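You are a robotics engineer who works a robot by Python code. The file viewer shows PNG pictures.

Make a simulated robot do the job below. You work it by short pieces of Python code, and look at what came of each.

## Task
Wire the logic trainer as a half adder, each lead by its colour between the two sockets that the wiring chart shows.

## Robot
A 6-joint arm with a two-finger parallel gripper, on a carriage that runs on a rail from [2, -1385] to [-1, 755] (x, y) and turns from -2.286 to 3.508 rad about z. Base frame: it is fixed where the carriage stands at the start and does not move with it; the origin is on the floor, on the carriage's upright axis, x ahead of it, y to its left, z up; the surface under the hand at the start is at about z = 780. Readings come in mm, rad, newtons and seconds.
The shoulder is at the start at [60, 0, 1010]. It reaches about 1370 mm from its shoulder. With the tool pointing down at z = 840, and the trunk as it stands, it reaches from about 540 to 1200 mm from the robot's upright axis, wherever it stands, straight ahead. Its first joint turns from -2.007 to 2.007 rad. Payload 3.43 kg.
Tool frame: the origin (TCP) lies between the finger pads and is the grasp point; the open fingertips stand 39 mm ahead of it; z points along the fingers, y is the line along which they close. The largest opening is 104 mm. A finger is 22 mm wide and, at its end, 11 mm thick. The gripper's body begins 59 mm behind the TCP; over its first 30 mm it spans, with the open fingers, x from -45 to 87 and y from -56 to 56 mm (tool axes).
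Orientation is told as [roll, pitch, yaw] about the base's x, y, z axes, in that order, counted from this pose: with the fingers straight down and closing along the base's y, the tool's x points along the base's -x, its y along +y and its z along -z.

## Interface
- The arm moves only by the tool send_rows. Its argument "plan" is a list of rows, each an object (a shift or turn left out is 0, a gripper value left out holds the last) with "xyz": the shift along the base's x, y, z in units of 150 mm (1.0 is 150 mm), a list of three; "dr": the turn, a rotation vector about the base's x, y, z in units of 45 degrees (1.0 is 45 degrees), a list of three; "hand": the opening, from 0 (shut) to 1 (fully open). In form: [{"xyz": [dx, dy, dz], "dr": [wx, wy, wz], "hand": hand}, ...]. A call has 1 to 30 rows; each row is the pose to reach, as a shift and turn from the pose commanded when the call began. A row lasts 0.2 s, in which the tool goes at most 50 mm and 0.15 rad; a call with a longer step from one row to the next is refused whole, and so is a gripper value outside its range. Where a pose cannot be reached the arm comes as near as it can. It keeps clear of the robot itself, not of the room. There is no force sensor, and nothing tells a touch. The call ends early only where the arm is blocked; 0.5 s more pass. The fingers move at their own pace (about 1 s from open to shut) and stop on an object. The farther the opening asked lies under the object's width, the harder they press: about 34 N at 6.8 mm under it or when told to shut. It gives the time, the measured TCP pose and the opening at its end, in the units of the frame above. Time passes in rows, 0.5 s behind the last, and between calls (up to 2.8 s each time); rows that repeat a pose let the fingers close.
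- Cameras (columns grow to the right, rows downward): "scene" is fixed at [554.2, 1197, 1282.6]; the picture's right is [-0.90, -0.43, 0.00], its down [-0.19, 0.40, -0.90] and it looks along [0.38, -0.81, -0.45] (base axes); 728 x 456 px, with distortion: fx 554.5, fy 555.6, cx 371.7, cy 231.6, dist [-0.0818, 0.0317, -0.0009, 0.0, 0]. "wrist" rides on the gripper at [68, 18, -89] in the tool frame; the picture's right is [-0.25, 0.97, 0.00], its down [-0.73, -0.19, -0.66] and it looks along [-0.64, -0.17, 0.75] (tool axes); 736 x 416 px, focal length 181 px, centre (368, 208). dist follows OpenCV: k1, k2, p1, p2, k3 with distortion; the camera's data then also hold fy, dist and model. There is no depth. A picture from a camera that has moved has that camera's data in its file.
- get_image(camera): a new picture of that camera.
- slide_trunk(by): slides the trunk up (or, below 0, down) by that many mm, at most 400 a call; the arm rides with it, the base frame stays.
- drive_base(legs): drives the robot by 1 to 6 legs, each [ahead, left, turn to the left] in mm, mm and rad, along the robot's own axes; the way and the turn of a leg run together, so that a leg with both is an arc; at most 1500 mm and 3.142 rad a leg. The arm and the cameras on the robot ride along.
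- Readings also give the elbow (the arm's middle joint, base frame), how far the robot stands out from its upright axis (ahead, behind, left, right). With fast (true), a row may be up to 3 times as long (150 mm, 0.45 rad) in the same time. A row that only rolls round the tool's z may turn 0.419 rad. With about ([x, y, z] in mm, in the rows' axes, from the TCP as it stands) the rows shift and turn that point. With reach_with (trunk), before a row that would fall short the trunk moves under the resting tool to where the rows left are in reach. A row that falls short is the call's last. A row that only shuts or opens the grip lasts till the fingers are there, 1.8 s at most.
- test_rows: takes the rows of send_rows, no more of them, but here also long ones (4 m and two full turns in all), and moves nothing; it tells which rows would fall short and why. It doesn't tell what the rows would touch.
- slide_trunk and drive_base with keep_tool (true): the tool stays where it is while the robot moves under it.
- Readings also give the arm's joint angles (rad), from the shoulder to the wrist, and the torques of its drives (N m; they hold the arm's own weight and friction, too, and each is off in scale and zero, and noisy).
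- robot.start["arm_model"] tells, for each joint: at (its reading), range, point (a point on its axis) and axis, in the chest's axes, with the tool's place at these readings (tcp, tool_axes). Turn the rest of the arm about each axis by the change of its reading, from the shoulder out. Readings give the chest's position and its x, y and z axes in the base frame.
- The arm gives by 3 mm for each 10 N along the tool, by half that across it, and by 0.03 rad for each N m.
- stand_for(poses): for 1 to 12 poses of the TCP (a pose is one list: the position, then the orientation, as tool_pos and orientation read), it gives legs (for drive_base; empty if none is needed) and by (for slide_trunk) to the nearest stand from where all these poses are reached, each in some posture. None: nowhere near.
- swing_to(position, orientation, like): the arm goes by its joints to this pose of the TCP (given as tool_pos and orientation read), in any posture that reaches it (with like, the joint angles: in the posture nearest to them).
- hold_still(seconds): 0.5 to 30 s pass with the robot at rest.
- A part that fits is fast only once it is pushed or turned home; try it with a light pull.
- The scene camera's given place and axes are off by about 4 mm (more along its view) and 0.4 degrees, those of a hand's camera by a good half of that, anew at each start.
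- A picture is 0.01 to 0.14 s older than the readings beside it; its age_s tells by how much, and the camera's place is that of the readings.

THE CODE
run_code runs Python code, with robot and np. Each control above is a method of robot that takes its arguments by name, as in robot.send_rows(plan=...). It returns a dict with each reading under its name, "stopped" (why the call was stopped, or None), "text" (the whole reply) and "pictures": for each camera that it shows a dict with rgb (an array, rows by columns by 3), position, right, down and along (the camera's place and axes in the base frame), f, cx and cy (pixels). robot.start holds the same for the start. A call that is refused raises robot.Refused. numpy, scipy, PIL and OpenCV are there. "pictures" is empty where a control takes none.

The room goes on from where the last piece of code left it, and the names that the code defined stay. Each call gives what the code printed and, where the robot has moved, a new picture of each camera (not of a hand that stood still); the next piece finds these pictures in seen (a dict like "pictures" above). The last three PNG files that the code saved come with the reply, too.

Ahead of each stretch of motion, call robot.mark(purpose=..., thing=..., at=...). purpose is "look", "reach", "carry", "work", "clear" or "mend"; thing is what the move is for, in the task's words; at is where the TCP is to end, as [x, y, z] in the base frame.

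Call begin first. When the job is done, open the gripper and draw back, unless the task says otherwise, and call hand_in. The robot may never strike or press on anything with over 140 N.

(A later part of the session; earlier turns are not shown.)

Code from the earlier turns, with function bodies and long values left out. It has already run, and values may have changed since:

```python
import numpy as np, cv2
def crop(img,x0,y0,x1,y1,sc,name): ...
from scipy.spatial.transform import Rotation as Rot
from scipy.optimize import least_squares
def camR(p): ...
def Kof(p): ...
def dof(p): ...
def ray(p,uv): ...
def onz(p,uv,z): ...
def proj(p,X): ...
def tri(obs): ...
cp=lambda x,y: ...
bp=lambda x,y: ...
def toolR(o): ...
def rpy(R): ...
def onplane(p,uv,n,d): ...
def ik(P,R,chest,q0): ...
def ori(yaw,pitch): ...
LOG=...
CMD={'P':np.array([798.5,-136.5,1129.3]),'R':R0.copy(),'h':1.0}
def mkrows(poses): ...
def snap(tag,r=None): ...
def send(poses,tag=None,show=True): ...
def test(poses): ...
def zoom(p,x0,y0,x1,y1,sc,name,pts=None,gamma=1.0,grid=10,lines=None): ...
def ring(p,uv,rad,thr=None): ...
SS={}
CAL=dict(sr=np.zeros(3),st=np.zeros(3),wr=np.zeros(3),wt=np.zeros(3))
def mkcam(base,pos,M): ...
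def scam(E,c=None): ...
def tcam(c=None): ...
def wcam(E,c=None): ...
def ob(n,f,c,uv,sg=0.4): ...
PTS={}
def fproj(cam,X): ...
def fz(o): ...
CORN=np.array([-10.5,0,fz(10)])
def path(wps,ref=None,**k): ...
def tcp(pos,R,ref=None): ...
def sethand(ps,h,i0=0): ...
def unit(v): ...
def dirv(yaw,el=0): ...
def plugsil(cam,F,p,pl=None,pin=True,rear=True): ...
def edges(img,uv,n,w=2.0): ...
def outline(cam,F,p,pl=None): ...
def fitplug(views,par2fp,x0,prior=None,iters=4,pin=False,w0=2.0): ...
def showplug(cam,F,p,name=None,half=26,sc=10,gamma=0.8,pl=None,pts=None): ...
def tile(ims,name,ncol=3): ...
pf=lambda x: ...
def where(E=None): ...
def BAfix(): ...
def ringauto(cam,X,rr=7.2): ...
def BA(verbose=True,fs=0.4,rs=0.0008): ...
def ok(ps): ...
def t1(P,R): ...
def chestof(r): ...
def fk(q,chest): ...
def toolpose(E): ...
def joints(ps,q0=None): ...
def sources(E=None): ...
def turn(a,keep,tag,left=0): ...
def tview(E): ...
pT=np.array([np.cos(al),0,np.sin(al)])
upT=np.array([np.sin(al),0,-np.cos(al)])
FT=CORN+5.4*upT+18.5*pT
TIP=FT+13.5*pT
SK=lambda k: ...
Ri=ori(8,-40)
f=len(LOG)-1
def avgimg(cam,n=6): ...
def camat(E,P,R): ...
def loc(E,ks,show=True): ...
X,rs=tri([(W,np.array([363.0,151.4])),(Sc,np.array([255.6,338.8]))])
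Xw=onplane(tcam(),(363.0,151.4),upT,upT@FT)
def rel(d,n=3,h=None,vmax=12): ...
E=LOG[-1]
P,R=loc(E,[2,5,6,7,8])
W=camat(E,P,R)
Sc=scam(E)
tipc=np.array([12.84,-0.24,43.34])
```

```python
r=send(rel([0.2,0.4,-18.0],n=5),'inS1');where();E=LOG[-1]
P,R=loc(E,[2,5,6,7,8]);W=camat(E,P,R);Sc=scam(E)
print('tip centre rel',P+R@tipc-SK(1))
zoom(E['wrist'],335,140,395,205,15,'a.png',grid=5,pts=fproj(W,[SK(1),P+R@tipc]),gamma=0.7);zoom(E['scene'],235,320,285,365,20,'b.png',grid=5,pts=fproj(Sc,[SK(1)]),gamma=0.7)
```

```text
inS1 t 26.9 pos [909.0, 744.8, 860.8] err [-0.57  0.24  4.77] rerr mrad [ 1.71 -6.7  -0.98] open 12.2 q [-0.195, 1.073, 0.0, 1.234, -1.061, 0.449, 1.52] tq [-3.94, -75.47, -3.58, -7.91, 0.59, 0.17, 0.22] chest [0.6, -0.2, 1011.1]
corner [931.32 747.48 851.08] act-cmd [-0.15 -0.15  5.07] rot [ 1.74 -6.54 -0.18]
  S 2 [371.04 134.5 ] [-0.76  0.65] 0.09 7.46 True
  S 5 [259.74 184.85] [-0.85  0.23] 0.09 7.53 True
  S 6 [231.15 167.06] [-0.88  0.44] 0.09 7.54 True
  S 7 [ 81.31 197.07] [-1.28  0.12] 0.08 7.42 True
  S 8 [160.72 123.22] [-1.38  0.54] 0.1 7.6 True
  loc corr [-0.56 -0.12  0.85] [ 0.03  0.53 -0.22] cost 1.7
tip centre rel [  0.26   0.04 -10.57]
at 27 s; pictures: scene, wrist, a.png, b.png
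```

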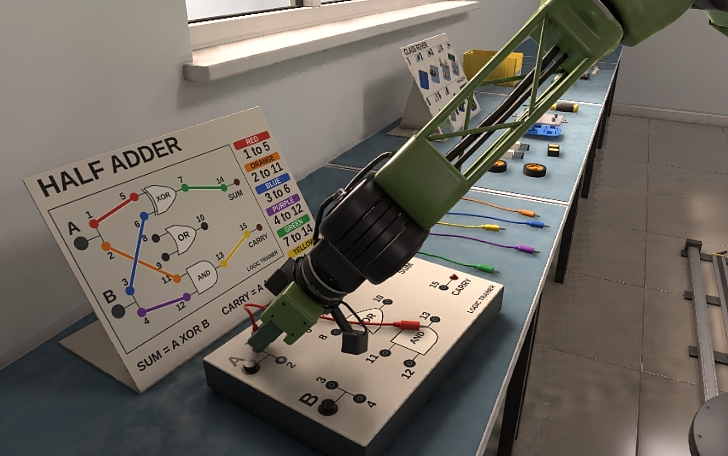

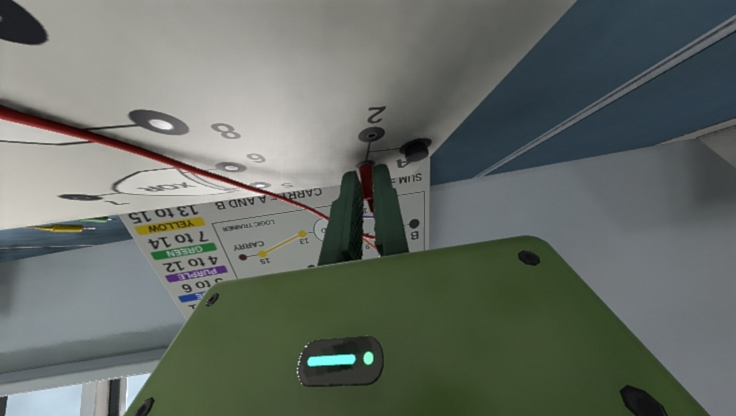

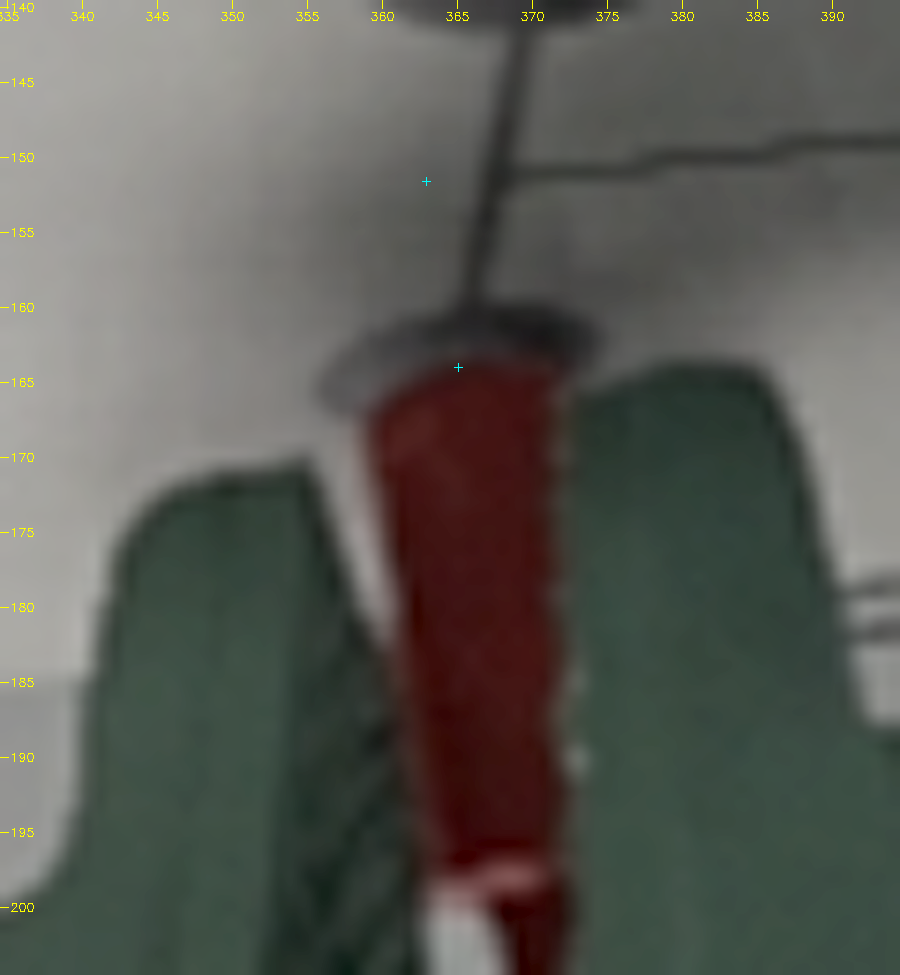

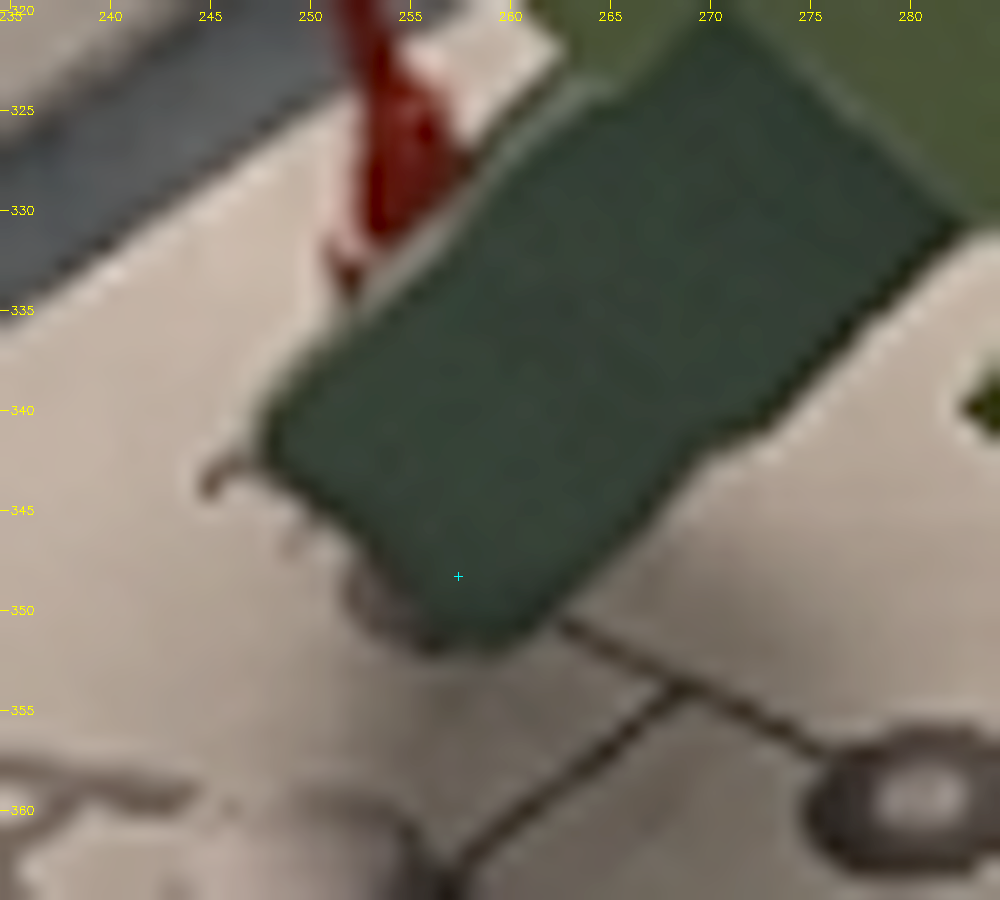

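```python
r=send(rel([0,0,-4.0],n=3),'inS1b');where();E=LOG[-1]
P,R=loc(E,[2,5,6,7,8],False);W=camat(E,P,R);Sc=scam(E)
print('tip centre rel',P+R@tipc-SK(1))
def circ(cam,X,r_,n=60): a=np.linspace(0,2*np.pi,n);return fproj(cam,X+r_*np.c_[np.cos(a),np.sin(a),0*a])
a_=zoom(LOG[-2]['wrist'],345,150,385,205,15,None,grid=5,gamma=0.6);b_=zoom(E['wrist'],345,150,385,205,15,None,grid=5,pts=fproj(W,[SK(1)]),gamma=0.6);tile([a_,b_],'a.png')
```

```text
inS1b t 27.6 pos [909.0, 745.4, 858.6] err [-0.57  0.84  6.57] rerr mrad [ 1.24 -8.78  1.37] open 12.2 q [-0.197, 1.077, 0.0, 1.234, -1.072, 0.447, 1.531] tq [-2.34, -69.3, -5.21, -3.22, 1.0, 0.15, 0.37] chest [0.4, -0.4, 1011.2]
corner [930.94 748.79 849.38] act-cmd [-0.53  1.16  7.37] rot [ 1.35 -9.93  2.23]
tip centre rel [  0.18   0.15 -12.46]
at 28 s; pictures: scene, wrist, a.png
```

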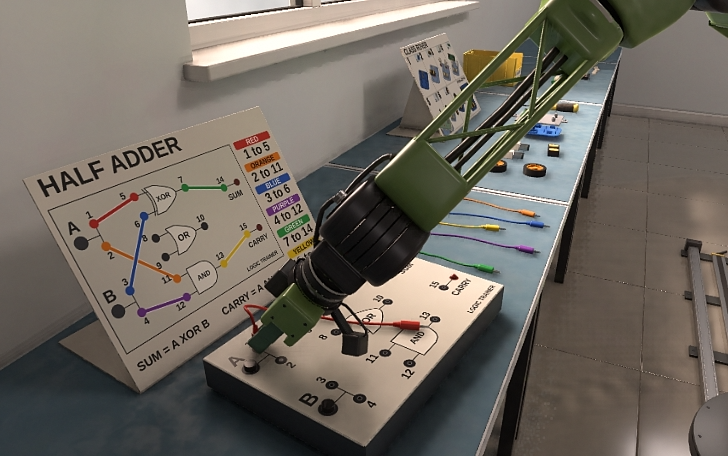

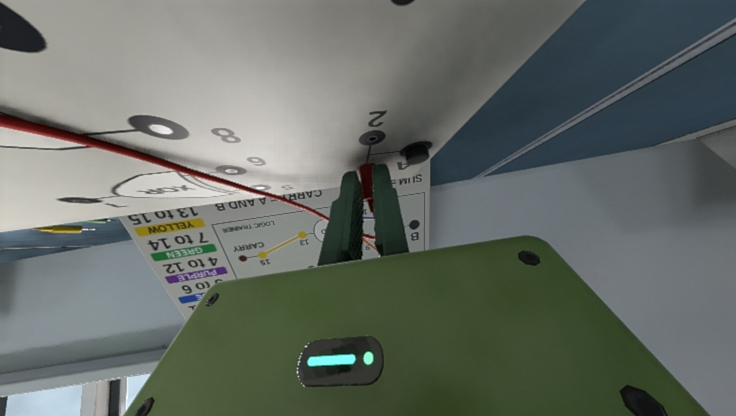

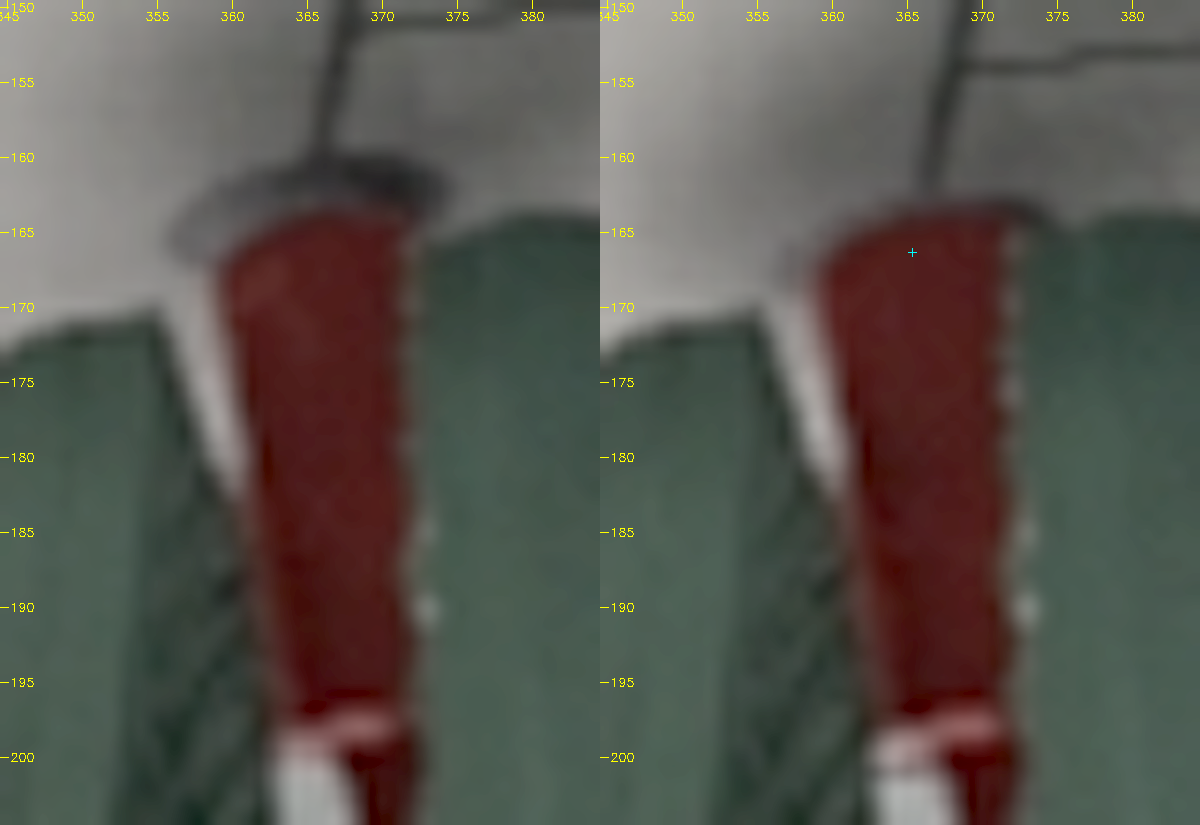

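```python
r=send(rel([0,0,8.3],n=3),'pullS1');where();E=LOG[-1]
P,R=loc(E,[2,5,6,7,8],False);W=camat(E,P,R);Sc=scam(E)
print('tip centre rel',P+R@tipc-SK(1))
a_=zoom(LOG[-2]['wrist'],345,150,385,205,15,None,grid=5,gamma=0.6);b_=zoom(E['wrist'],345,150,385,205,15,None,grid=5,pts=fproj(W,[SK(1)]),gamma=0.6);tile([a_,b_],'a.png')
zoom(E['scene'],370,300,450,350,14,'b.png',grid=10)
```

```text
pullS1 t 28.4 pos [909.2, 745.5, 858.7] err [-0.37  0.94 -1.63] rerr mrad [-0.02  0.13  0.37] open 12.2 q [-0.195, 1.075, 0.0, 1.232, -1.047, 0.45, 1.506] tq [-0.08, -86.99, -3.03, -14.37, -0.36, 0.4, 0.35] chest [1.0, 0.2, 1010.9]
corner [931.17 747.72 848.79] act-cmd [-0.3   0.08 -1.52] rot [-1.08 -0.82  0.67]
tip centre rel [  0.21   0.07 -12.63]
at 28 s; pictures: scene, wrist, a.png, b.png
```

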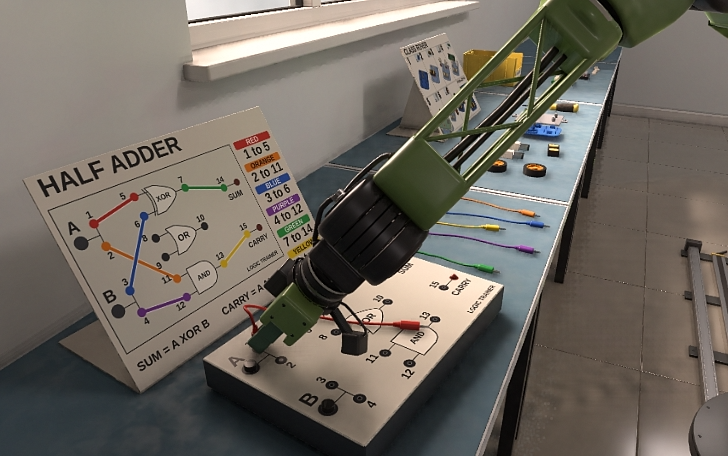

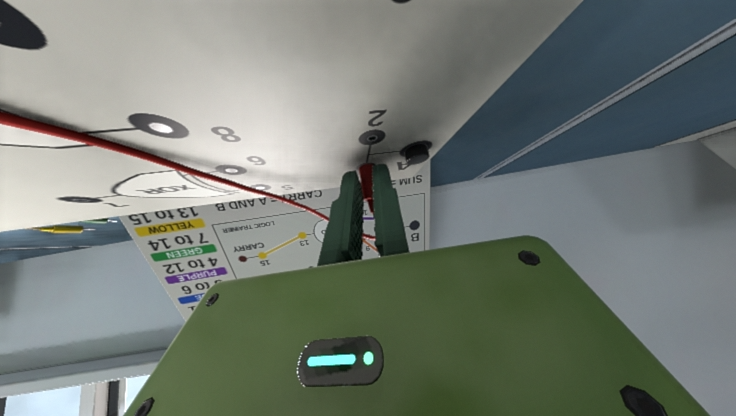

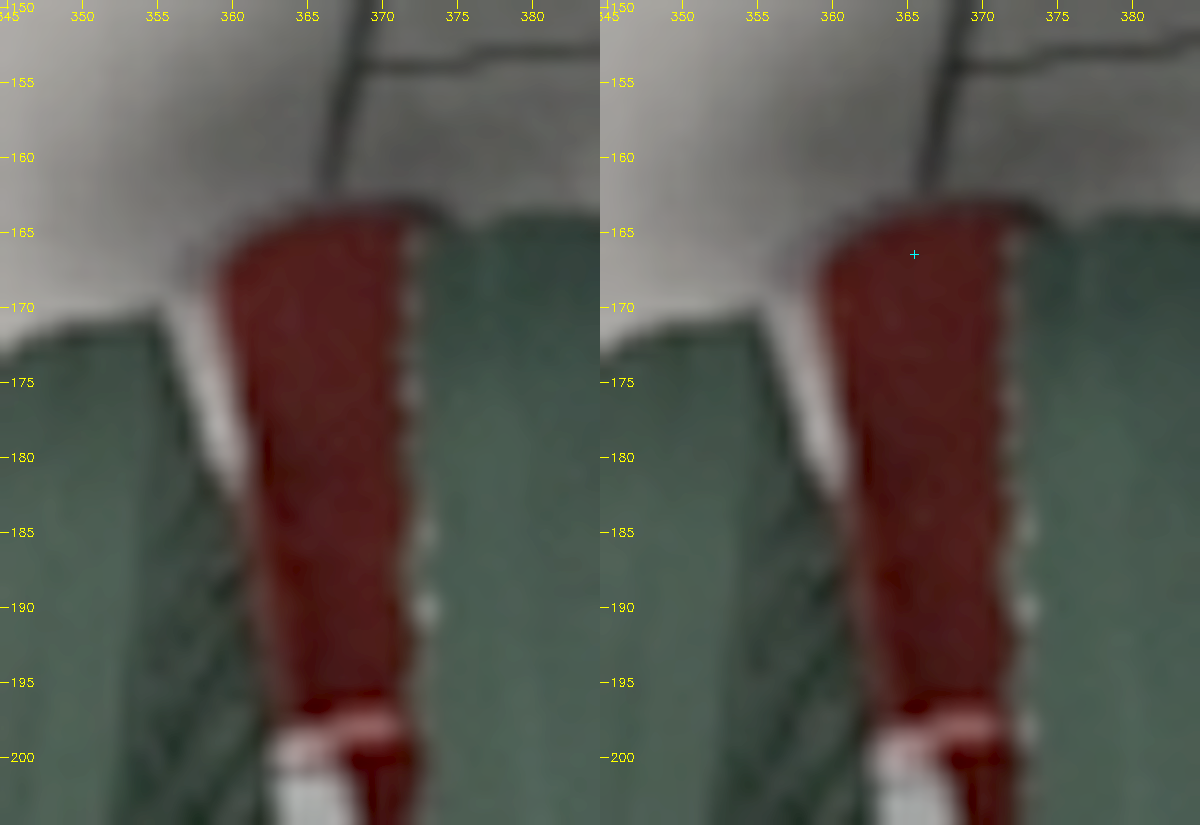

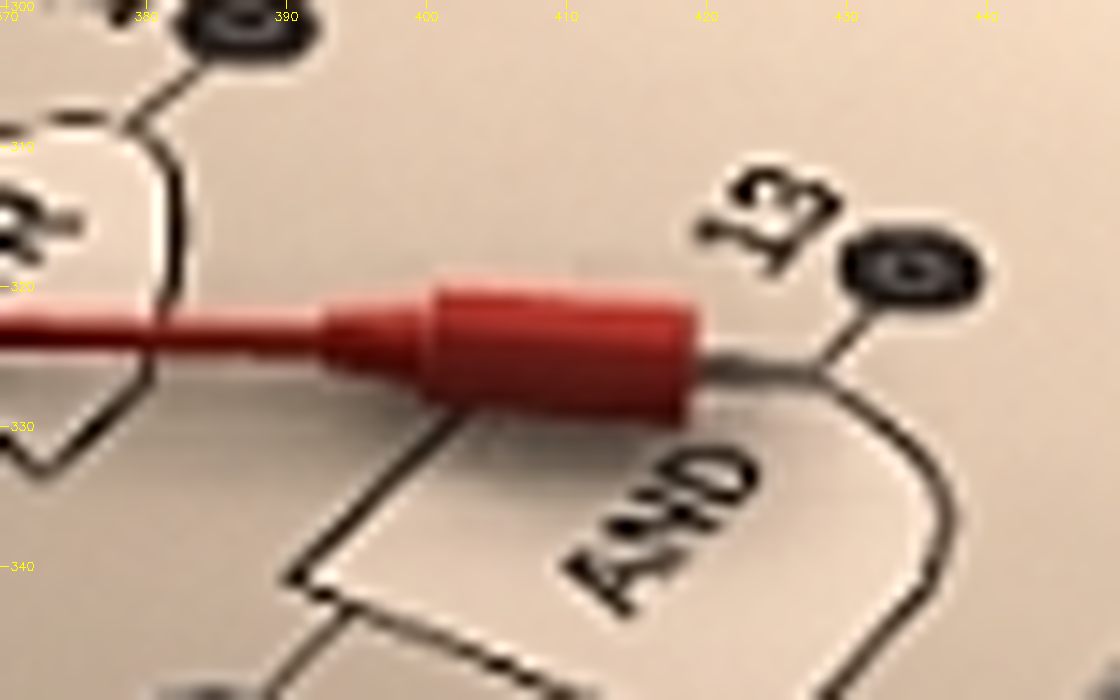

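```python
PL=dict(rb=5.8,Lb=25.5,Lp=14.0)
Sc=scam(E);a=onz(Sc,(419,325.8),836);b=onz(Sc,(400,324.3),837);y0=np.arctan2(*(a-b)[[1,0]])
def lying(z0):
    def pf(x):
        el=x[3];z=z0+(6*np.cos(el) if el<=0 else 6*np.cos(el)+25*np.sin(el))
        return np.array([x[0],x[1],z]),dirv(x[2],el),PL
    return pf
pf=lying(830)
x,er=fitplug([Sc],pf,[a[0],a[1],y0,-0.03],prior=lambda x:[(x[3]+0.03)/0.05]);F,p,_=pf(x);print(F,np.degrees(x[2:]),er)
showplug(Sc,F,p,'a.png',half=25,sc=14)
yw=np.degrees(x[2])%360-180;Rg=ori(yw,50);tg=F-p*18.3;tg[2]=831.2
def release(back=28,h=0.25):
    return [(CMD['P'],CMD['R'],h)]
robot.mark(purpose='clear',thing='red plug in socket 1',at=tcp([905,744,885],Ri))
r=send(release(),None,show=False)
c=CMD['P']+CMD['R']@CORN
ps=path([(c-CMD['R'][:,2]*35,CMD['R'],CMD['h']),([850,705,925],ori(15,-10),CMD['h']),([790,640,905],ori(yw-4,38),CMD['h']),(tg+[2,1,30],Rg,CMD['h'])],vmax=36)
joints(ps);good=ok(ps)
robot.mark(purpose='reach',thing='red lead, second plug',at=tcp(tg,Rg))
if good:
    r=send(ps,'hovR2');where();E=LOG[-1];P,R=loc(E,range(2,16))
    tile([showplug(camat(E,P,R),F,p,half=35,sc=9),showplug(scam(E),F,p,half=25,sc=12)],'b.png')
```

```text
[753.61 621.2  836.  ] [-161.39   -1.71] 0.15967698415293882
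n 19 max step [0.02 0.04 0.05 0.3  0.14 0.32] q6 0.45 1.94 q1 -0.21 -0.062 end [-0.06  1.25  0.79  0.25  1.94  0.29]
hovR2 t 33.4 pos [782.8, 631.7, 883.6] err [0.35 0.46 0.28] rerr mrad [-2.21 -3.55  0.04] open 25.6 q [-0.065, 1.246, 0.0, 0.791, 0.25, 1.943, 0.298] tq [-1.64, -87.06, -2.2, -11.12, 0.31, 1.61, 0.18] chest [0.8, -0.0, 1011.1]
corner [772.72 628.26 861.14] act-cmd [-0.22  0.22 -0.06] rot [-2.38 -3.2   1.13]
  S 3 [543.9 258.5] [-1.82 -6.05] 0.87 10.37 False
  S 4 [556.48 213.01] [-1.03 -1.93] 0.02 7.35 True
  S 10 [329.18 241.68] [10.49  3.07] 1.51 21.67 False
  S 11 [439.44 207.43] [ 0.19 -1.5 ] 0.04 7.31 True
  S 12 [450.22 169.49] [ 0.07 -1.21] 0.03 7.33 True
  S 13 [343.96 163.68] [ 0.93 -0.93] 0.05 7.19 True
  S 14 [239.79 258.76] [ 1.49 -1.3 ] 0.05 7.12 True
  S 15 [271.12 171.28] [ 1.36 -0.86] 0.05 7.13 True
  loc corr [ 0.16  0.09 -0.74] [ 1.51 -0.24  1.28] cost 5.2
at 33 s; pictures: scene, wrist, a.png, b.png
```

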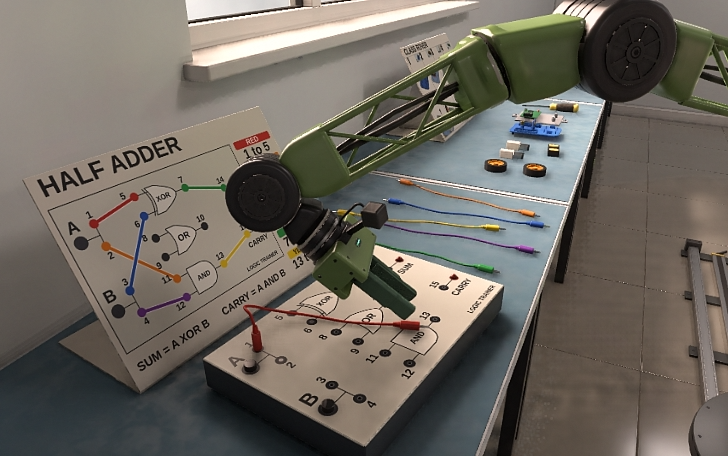

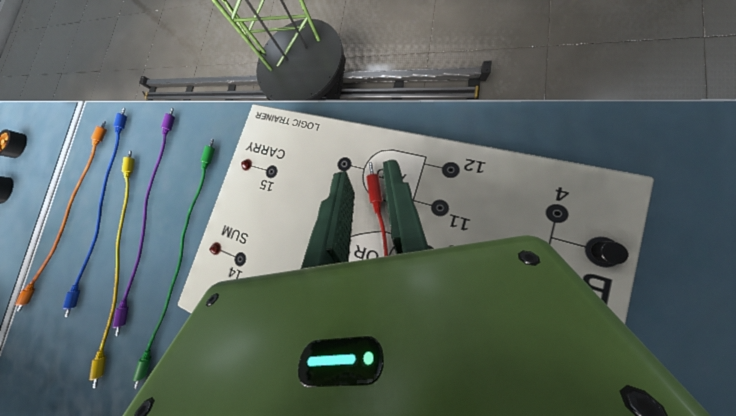

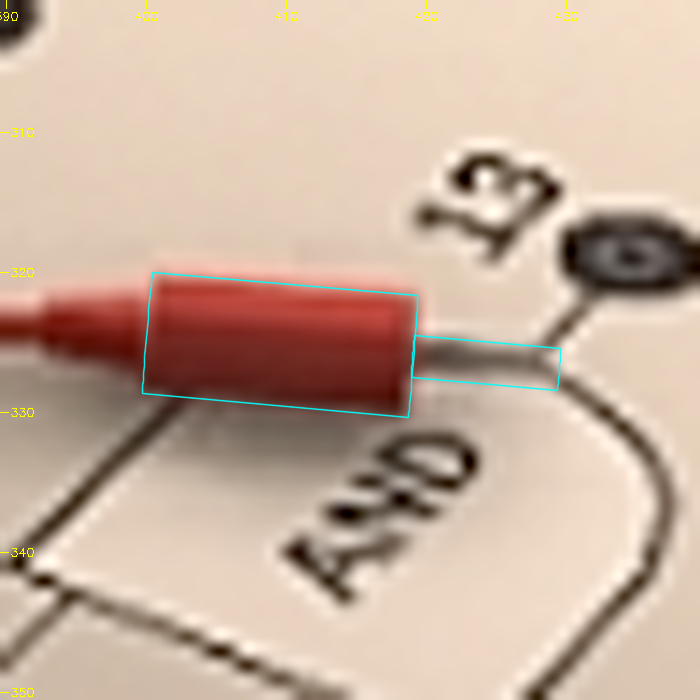

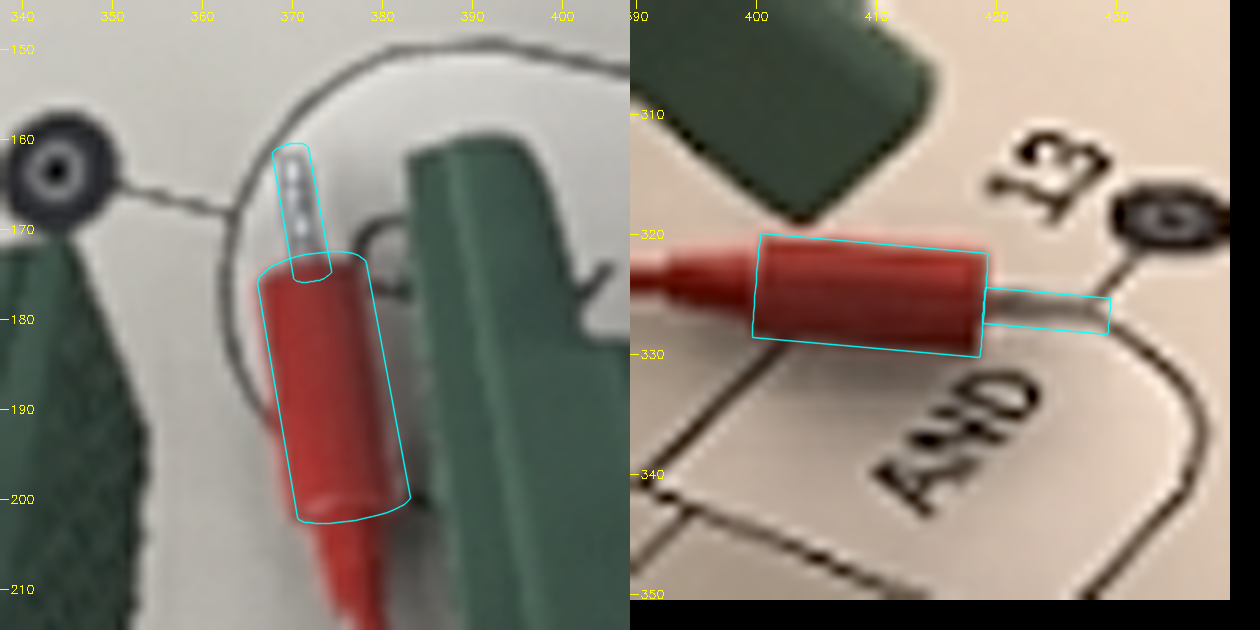

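```python
def addobs(f,ks):
    E=LOG[f];P,R=E.get('pose') or toolpose(E);W=camat(E,P,R)
    for k in ks:
        c,er,rr=ringauto(W,SK(k));d=(SK(k)-W['position'])@W['along']
        if er<0.25 and 6.7<rr<7.8: ob('S%d'%k,f,'w',c,float(np.hypot(0.15,0.1*181/d)))
f=len(LOG)-1;addobs(f,[4,11,12,13,14,15]);addobs(f-4,[2,5,6,7,8]);print(LOG[f-4]['tag'])
BA(fs=0.5)
P,R=loc(E,[4,11,12,13,14,15]);W=camat(E,P,R);Sc=scam(E)
pf2=lambda x:(x[:3].copy(),dirv(x[3],x[4]),dict(rb=x[5],Lb=x[6],Lp=14))
x2,er=fitplug([W,Sc],pf2,np.r_[F,x[2:],5.7,25.5]);F,p,pl=pf2(x2);print(F,np.degrees(x2[3:5]),x2[5:],er,'board',CAL['zs'])
tile([showplug(W,F,p,half=35,sc=9,pl=pl),showplug(Sc,F,p,half=25,sc=12,pl=pl)],'b.png')
print('corner now',P+R@CORN,'cmd',CMD['P']+CMD['R']@CORN)
```

```text
nearS1
cost 22.9 160 {'sr': [0.82, 3.06, -7.04], 'st': [1.2, 2.29, -1.58], 'wr': [-2.12, -2.89, 2.02], 'wt': [2.64, 0.77, -4.95], 'zp': 786.21, 'zs': 830.11, 'fw': 10.23, 'fz': 39.1, 'fy': 1.01}
sd [0.92 1.2  0.95 0.99 0.83 1.17 0.72 1.05 0.81 0.34 0.29 0.37 0.35 0.39 0.27 0.46 0.31]
 frame 0 [ 0.16 -0.2  -0.23] [ 0.06 -0.03  0.19]
 frame 1 [-0.17  0.11  0.46] [ 0.1   0.1  -0.57]
 frame 2 [-0.18  0.03  0.13] [-0.48 -0.37  0.02]
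 frame 5 [-0.29  0.26  0.02] [-0.21  0.11 -0.18]
 frame 6 [ 0.54 -0.22  0.13] [0.12 0.46 0.31]
 frame 7 [ 0.14 -0.01 -0.  ] [-0.2  -0.14 -0.33]
 frame 8 [-0.04 -0.01  0.07] [-0.05  0.11 -0.5 ]
 frame 12 [-0.04 -0.03 -0.42] [ 0.82 -0.25  0.84]
  S 4 [556.48 213.01] [-0.51 -1.02] 0.03 7.37 True
  S 11 [439.44 207.43] [ 0.22 -0.78] 0.04 7.34 True
  S 12 [450.22 169.49] [ 0.14 -0.6 ] 0.03 7.35 True
  S 13 [343.96 163.68] [ 0.66 -0.44] 0.05 7.2 True
  S 14 [239.79 258.76] [ 1.09 -0.69] 0.05 7.14 True
  S 15 [271.12 171.28] [ 0.95 -0.41] 0.05 7.14 True
  loc corr [-0.04 -0.03 -0.47] [ 0.82 -0.25  0.85] cost 2.4
[753.26 620.62 835.3 ] [-162.55   -3.  ] [ 5.54 25.4 ] 0.31187829651834537 board 830.1125801507931
corner now [773.54 628.01 861.99] cmd [772.95 628.04 861.2 ]
at 33 s; pictures: b.png
```

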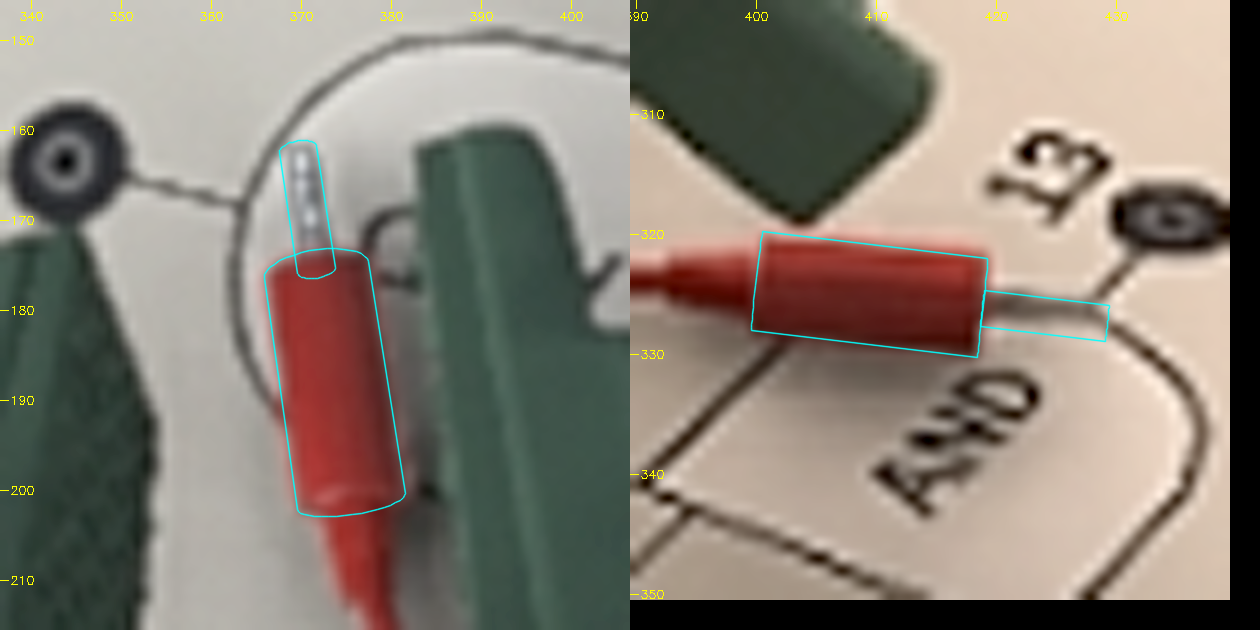

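```python
PL=dict(rb=5.5,Lb=25.5,Lp=14.0)
HO=0.2
def lying(z0):
    def pf(x):
        el=x[3];z=z0+(5.5*np.cos(el) if el<=0 else 5.5*np.cos(el)+25*np.sin(el))
        return np.array([x[0],x[1],z]),dirv(x[2],el),PL
    return pf
GR={}
def grasp(F,p,z0,tag,pitch=50,dC=18.0,P=None,R=None,yaw=None):
    if P is None: P,R=LOG[-1].get('pose') or toolpose(LOG[-1])
    off=(P+R@CORN)-(CMD['P']+CMD['R']@CORN)
    yw=(np.degrees(np.arctan2(p[1],p[0]))%360-180) if yaw is None else yaw
    Rg=ori(yw,pitch);tg=F-p*dC;tg[2]=z0+0.9
    ps=sethand(path([(tg-off,Rg,CMD['h'])],vmax=13,nmin=4),HO);ps.append((ps[-1][0],ps[-1][1],HO))
    if not ok(ps): return
    send(ps,None,show=False);r=send([(CMD['P'],CMD['R'],0.0)],tag);where();print('target',tg,'off',off)
    GR['pitch']=pitch;GR['z0']=z0;GR['p']=p;return r
r=grasp(F,p,CAL['zs'],'gripR2')
E=LOG[-1];P,R=loc(E,[4,11,12,13,14,15],False);print('corner',P+R@CORN)
FT=CORN+4.7*upT+18.0*pT
tile([showplug(tview(E),FT,pT,half=28,sc=11),showplug(scam(E),P+R@FT,R@pT,half=25,sc=12)],'a.png')
```

```text
gripR2 t 35.4 pos [778.4, 629.5, 852.3] err [-0.98  0.46 -0.04] rerr mrad [-1.01  1.08 -1.79] open 11.5 q [-0.061, 1.265, 0.0, 0.815, 0.265, 1.899, 0.304] tq [-1.04, -86.88, -4.63, -12.3, 0.53, 1.28, 0.25] chest [0.8, -0.0, 1011.1]
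corner [769.25 626.32 830.65] act-cmd [-0.56  0.28  0.42] rot [-1.2   1.3  -2.18]
target [770.41 626.01 831.01] off [ 0.6  -0.02  0.79]
corner [770.17 626.27 831.07]
at 35 s; pictures: scene, wrist, a.png
```

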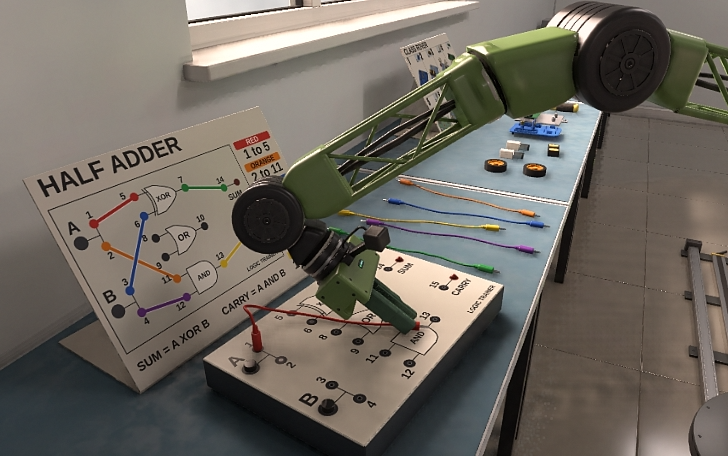

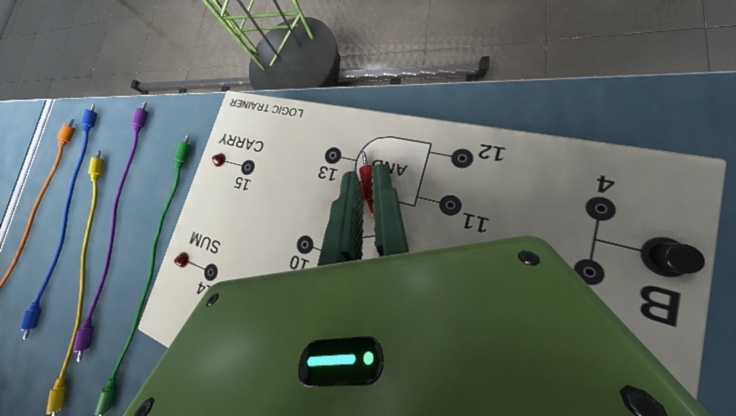

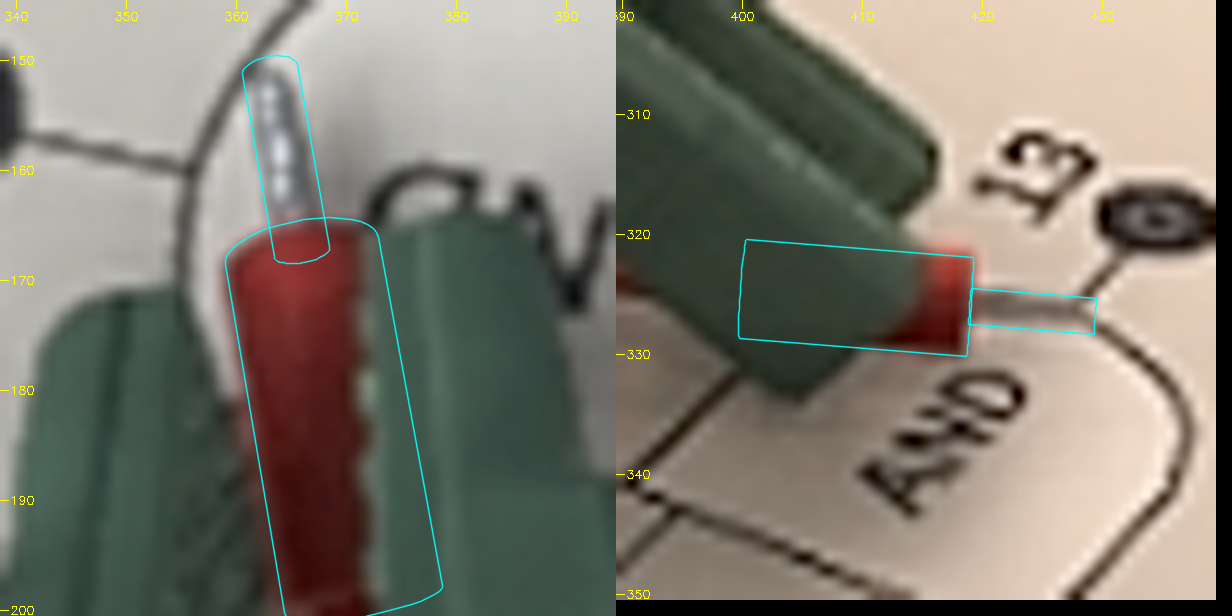

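```python
TIPC=np.array([12.65,-0.15,42.8])
def hoverpos(k,Ri,tipc=None,h=9.5): return SK(k)+[0,0,h]-Ri@((TIPC if tipc is None else tipc)-CORN)
def showhover(k,ks,tipc=None):
    E=LOG[-1];P,R=loc(E,ks);W=camat(E,P,R);Sc=scam(E);X=P+R@(TIPC if tipc is None else tipc)
    print('nominal tip rel',X-SK(k),'px w',fproj(W,X)[0],'px s',fproj(Sc,X)[0],'axis',R@pT)
    a=fproj(W,X)[0];b=fproj(Sc,X)[0]
    zoom(W,a[0]-18,a[1]-22,a[0]+18,a[1]+24,22,'a.png',grid=2,pts=fproj(W,[SK(k),X]),gamma=0.8);zoom(Sc,b[0]-14,b[1]-16,b[0]+14,b[1]+14,32,'b.png',grid=2,pts=fproj(Sc,[SK(k),X]),gamma=0.8)
Ri=ori(8,-40);hov=hoverpos(5,Ri)
ps=path([([775,628,862],ori(17,46),0),([850,642,905],ori(13,2),0),(hov+[-6,-1,16],ori(8,-38),0),(hov,Ri,0)],vmax=30)
joints(ps);good=ok(ps)
robot.mark(purpose='carry',thing='red lead, second plug to socket 5',at=tcp(hov-[0,0,22],Ri))
if good:
    r=send(ps,'hovS5');where();showhover(5,[2,5,6,7,8,10,14])
```

```text
n 18 max step [0.01 0.05 0.06 0.29 0.15 0.28] q6 0.37 1.9 q1 -0.128 -0.061 end [-0.13  0.99  1.42 -1.25  0.37  1.68]
hovS5 t 39.5 pos [910.6, 658.8, 882.3] err [-0.95  0.44  1.77] rerr mrad [-1.48  4.97  2.73] open 11.5 q [-0.127, 0.984, 0.0, 1.415, -1.234, 0.368, 1.658] tq [-0.09, -79.53, -3.9, -10.67, 0.03, 0.51, 0.36] chest [0.9, 0.1, 1011.1]
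corner [933.07 661.22 871.58] act-cmd [-0.38 -0.21  1.07] rot [-1.75  2.86  1.28]
  S 2 [518.53  70.02] [ 0.95 -0.14] 0.14 7.54 True
  S 5 [361.45 140.49] [-0.01 -0.04] 0.08 7.48 True
  S 6 [365.13 107.84] [0.09 0.06] 0.06 7.52 True
  S 7 [208.16 140.28] [-0.33 -0.01] 0.07 7.55 True
  S 8 [374.15  27.19] [ 0.58 -0.39] 0.08 7.59 True
  loc corr [-0.24 -0.26  0.1 ] [ 0.32 -0.1  -0.26] cost 1.2
nominal tip rel [-0.14 -0.38 10.33] px w [363.2  152.42] px s [291.33 306.58] axis [-0. -0. -1.]
at 39 s; pictures: scene, wrist, a.png, b.png
```

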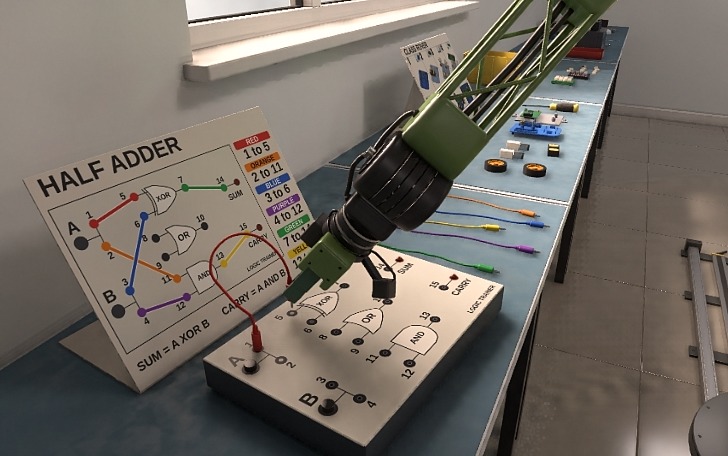

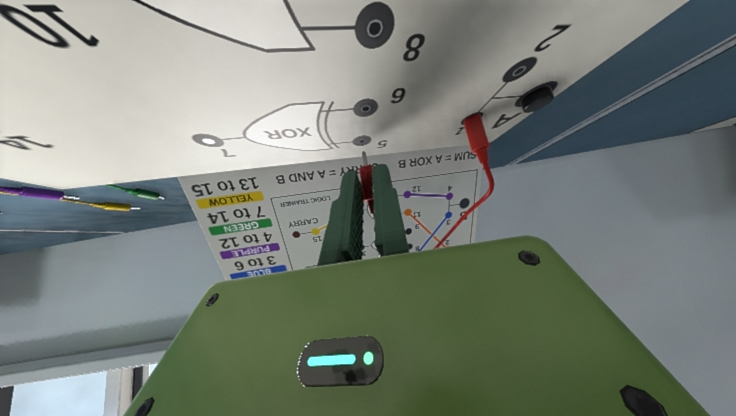

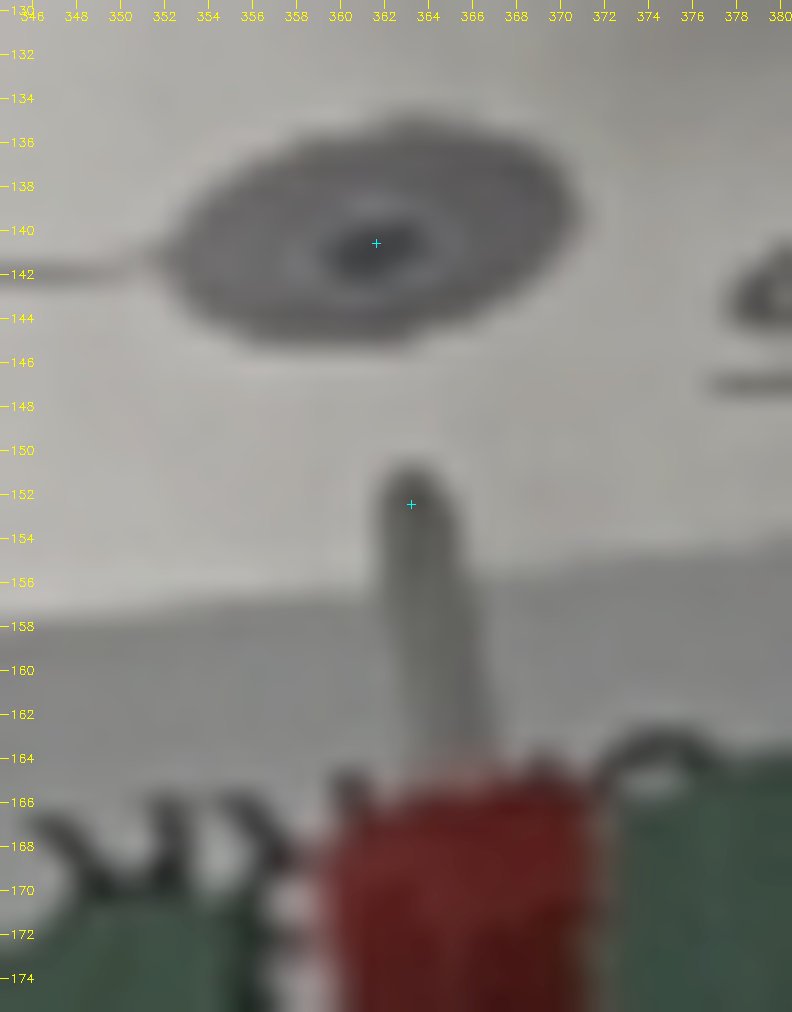

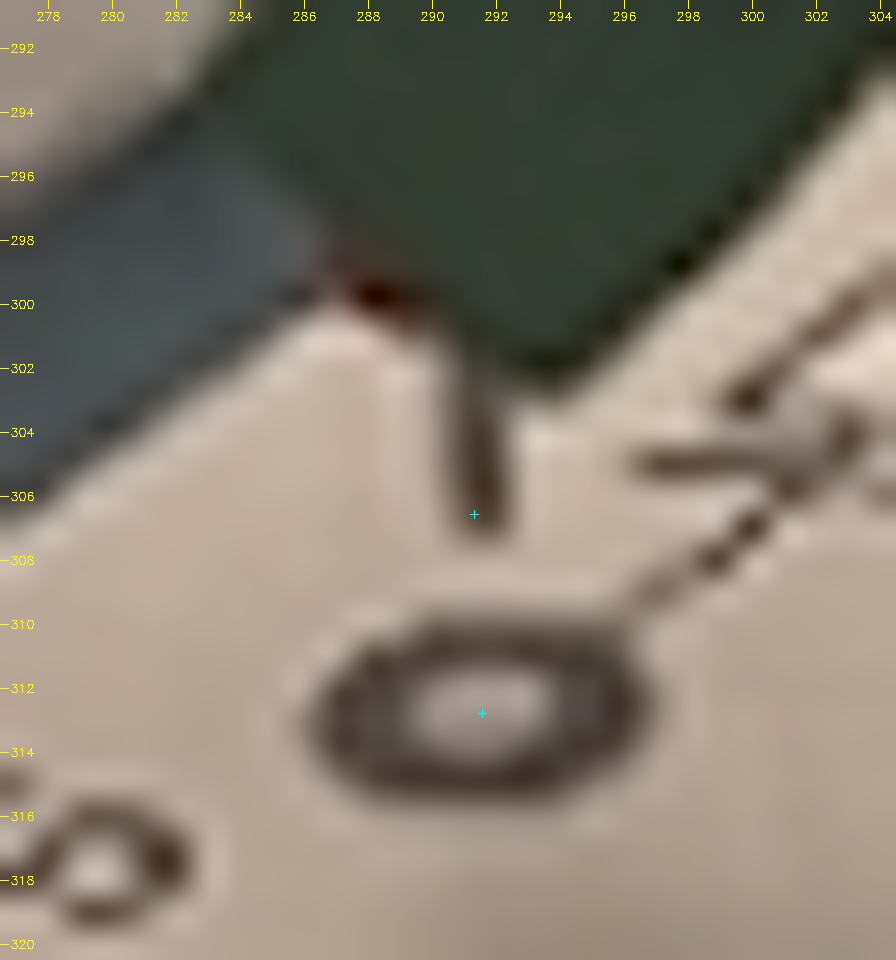

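```python
def tipfrom(k,uvw,uvs):
    E=LOG[-1];P,R=E['pose'];W=camat(E,P,R);Sc=scam(E)
    X,rs=tri([(W,np.array(uvw)),(Sc,np.array(uvs)+(fproj(Sc,SK(k))[0]-SS[k]))]);print('tip rel',X-SK(k),rs,'tool',R.T@(X-P));return X
def insert(k,X,ks,over=6.8,name='',pull=True):
    E=LOG[-1];P,R=E['pose'];tt=R.T@(X-P);d=SK(k)-X;c=CMD['P']+CMD['R']@CORN;Rk=CMD['R'].copy()
    end=c+[d[0],d[1],d[2]-12.6-over]
    robot.mark(purpose='work',thing=name+' plug into socket %d'%k,at=tcp(end+[0,0,over],Rk))
    z0=X[2]-SK(k)[2];zs=[-(z0-1.5)*0.35,-(z0-1.5)*0.8,-(z0+2),-(z0+7),-(z0+12),-(z0+12.6+over*0.6),-(z0+12.6+over)]
    ps=[(c+[d[0],d[1],z]-Rk@CORN,Rk,0.0) for z in zs]
    if not ok(ps): return
    send(ps,'in%d'%k);where();ims=[]
    def chk():
        E=LOG[-1];P,R=loc(E,ks,False);W=camat(E,P,R);rl=P+R@tt-SK(k);print('tip centre rel',rl)
        ims.append(zoom(E['wrist'],345,145,385,205,14,None,grid=5,pts=fproj(W,[SK(k)]),gamma=0.6));return rl
    ims.append(zoom(LOG[-2]['wrist'],345,145,385,205,14,None,grid=5,gamma=0.6))
    rl=chk()
    if pull and rl[2]<-12.0 and np.hypot(*rl[:2])<1.2:
        send(rel([0,0,over+1.8],n=3),'pull%d'%k);where();chk()
    tile(ims,'a.png');GR['tt']=tt
X=tipfrom(5,(363.3,152.4),(291.5,306.4))
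insert(5,X,[2,6,7,8,10,14],name='red')
```

```text
tip rel [-0.49 -0.33 10.61] [array([-0.03,  0.13]), array([0.01, 0.07])] tool [12.73 -0.06 42.37]
in5 t 41.0 pos [911.4, 659.5, 857.3] err [-0.64  0.81  6.78] rerr mrad [-1.79 -9.21 -2.21] open 12.3 q [-0.129, 1.011, 0.0, 1.417, -1.33, 0.365, 1.758] tq [-2.52, -65.15, -5.88, -2.94, 1.07, -0.1, 0.35] chest [0.4, 0.6, 1011.5]
corner [933.59 661.79 847.92] act-cmd [-0.35  0.03  7.42] rot [-1.83 -8.78 -0.59]
tip centre rel [  0.29  -0.05 -12.69]
pull5 t 41.9 pos [911.7, 659.6, 857.5] err [-0.34  0.91 -1.62] rerr mrad [-3.48  2.67  0.81] open 12.3 q [-0.127, 1.007, 0.0, 1.415, -1.295, 0.363, 1.723] tq [-1.03, -82.21, -4.68, -12.96, -0.41, 0.43, 0.63] chest [0.7, 0.2, 1009.8]
corner [933.9  661.69 847.9 ] act-cmd [-0.04 -0.08 -1.2 ] rot [-3.82  2.24  0.36]
tip centre rel [  0.17  -0.09 -12.74]
at 42 s; pictures: scene, wrist, a.png
```

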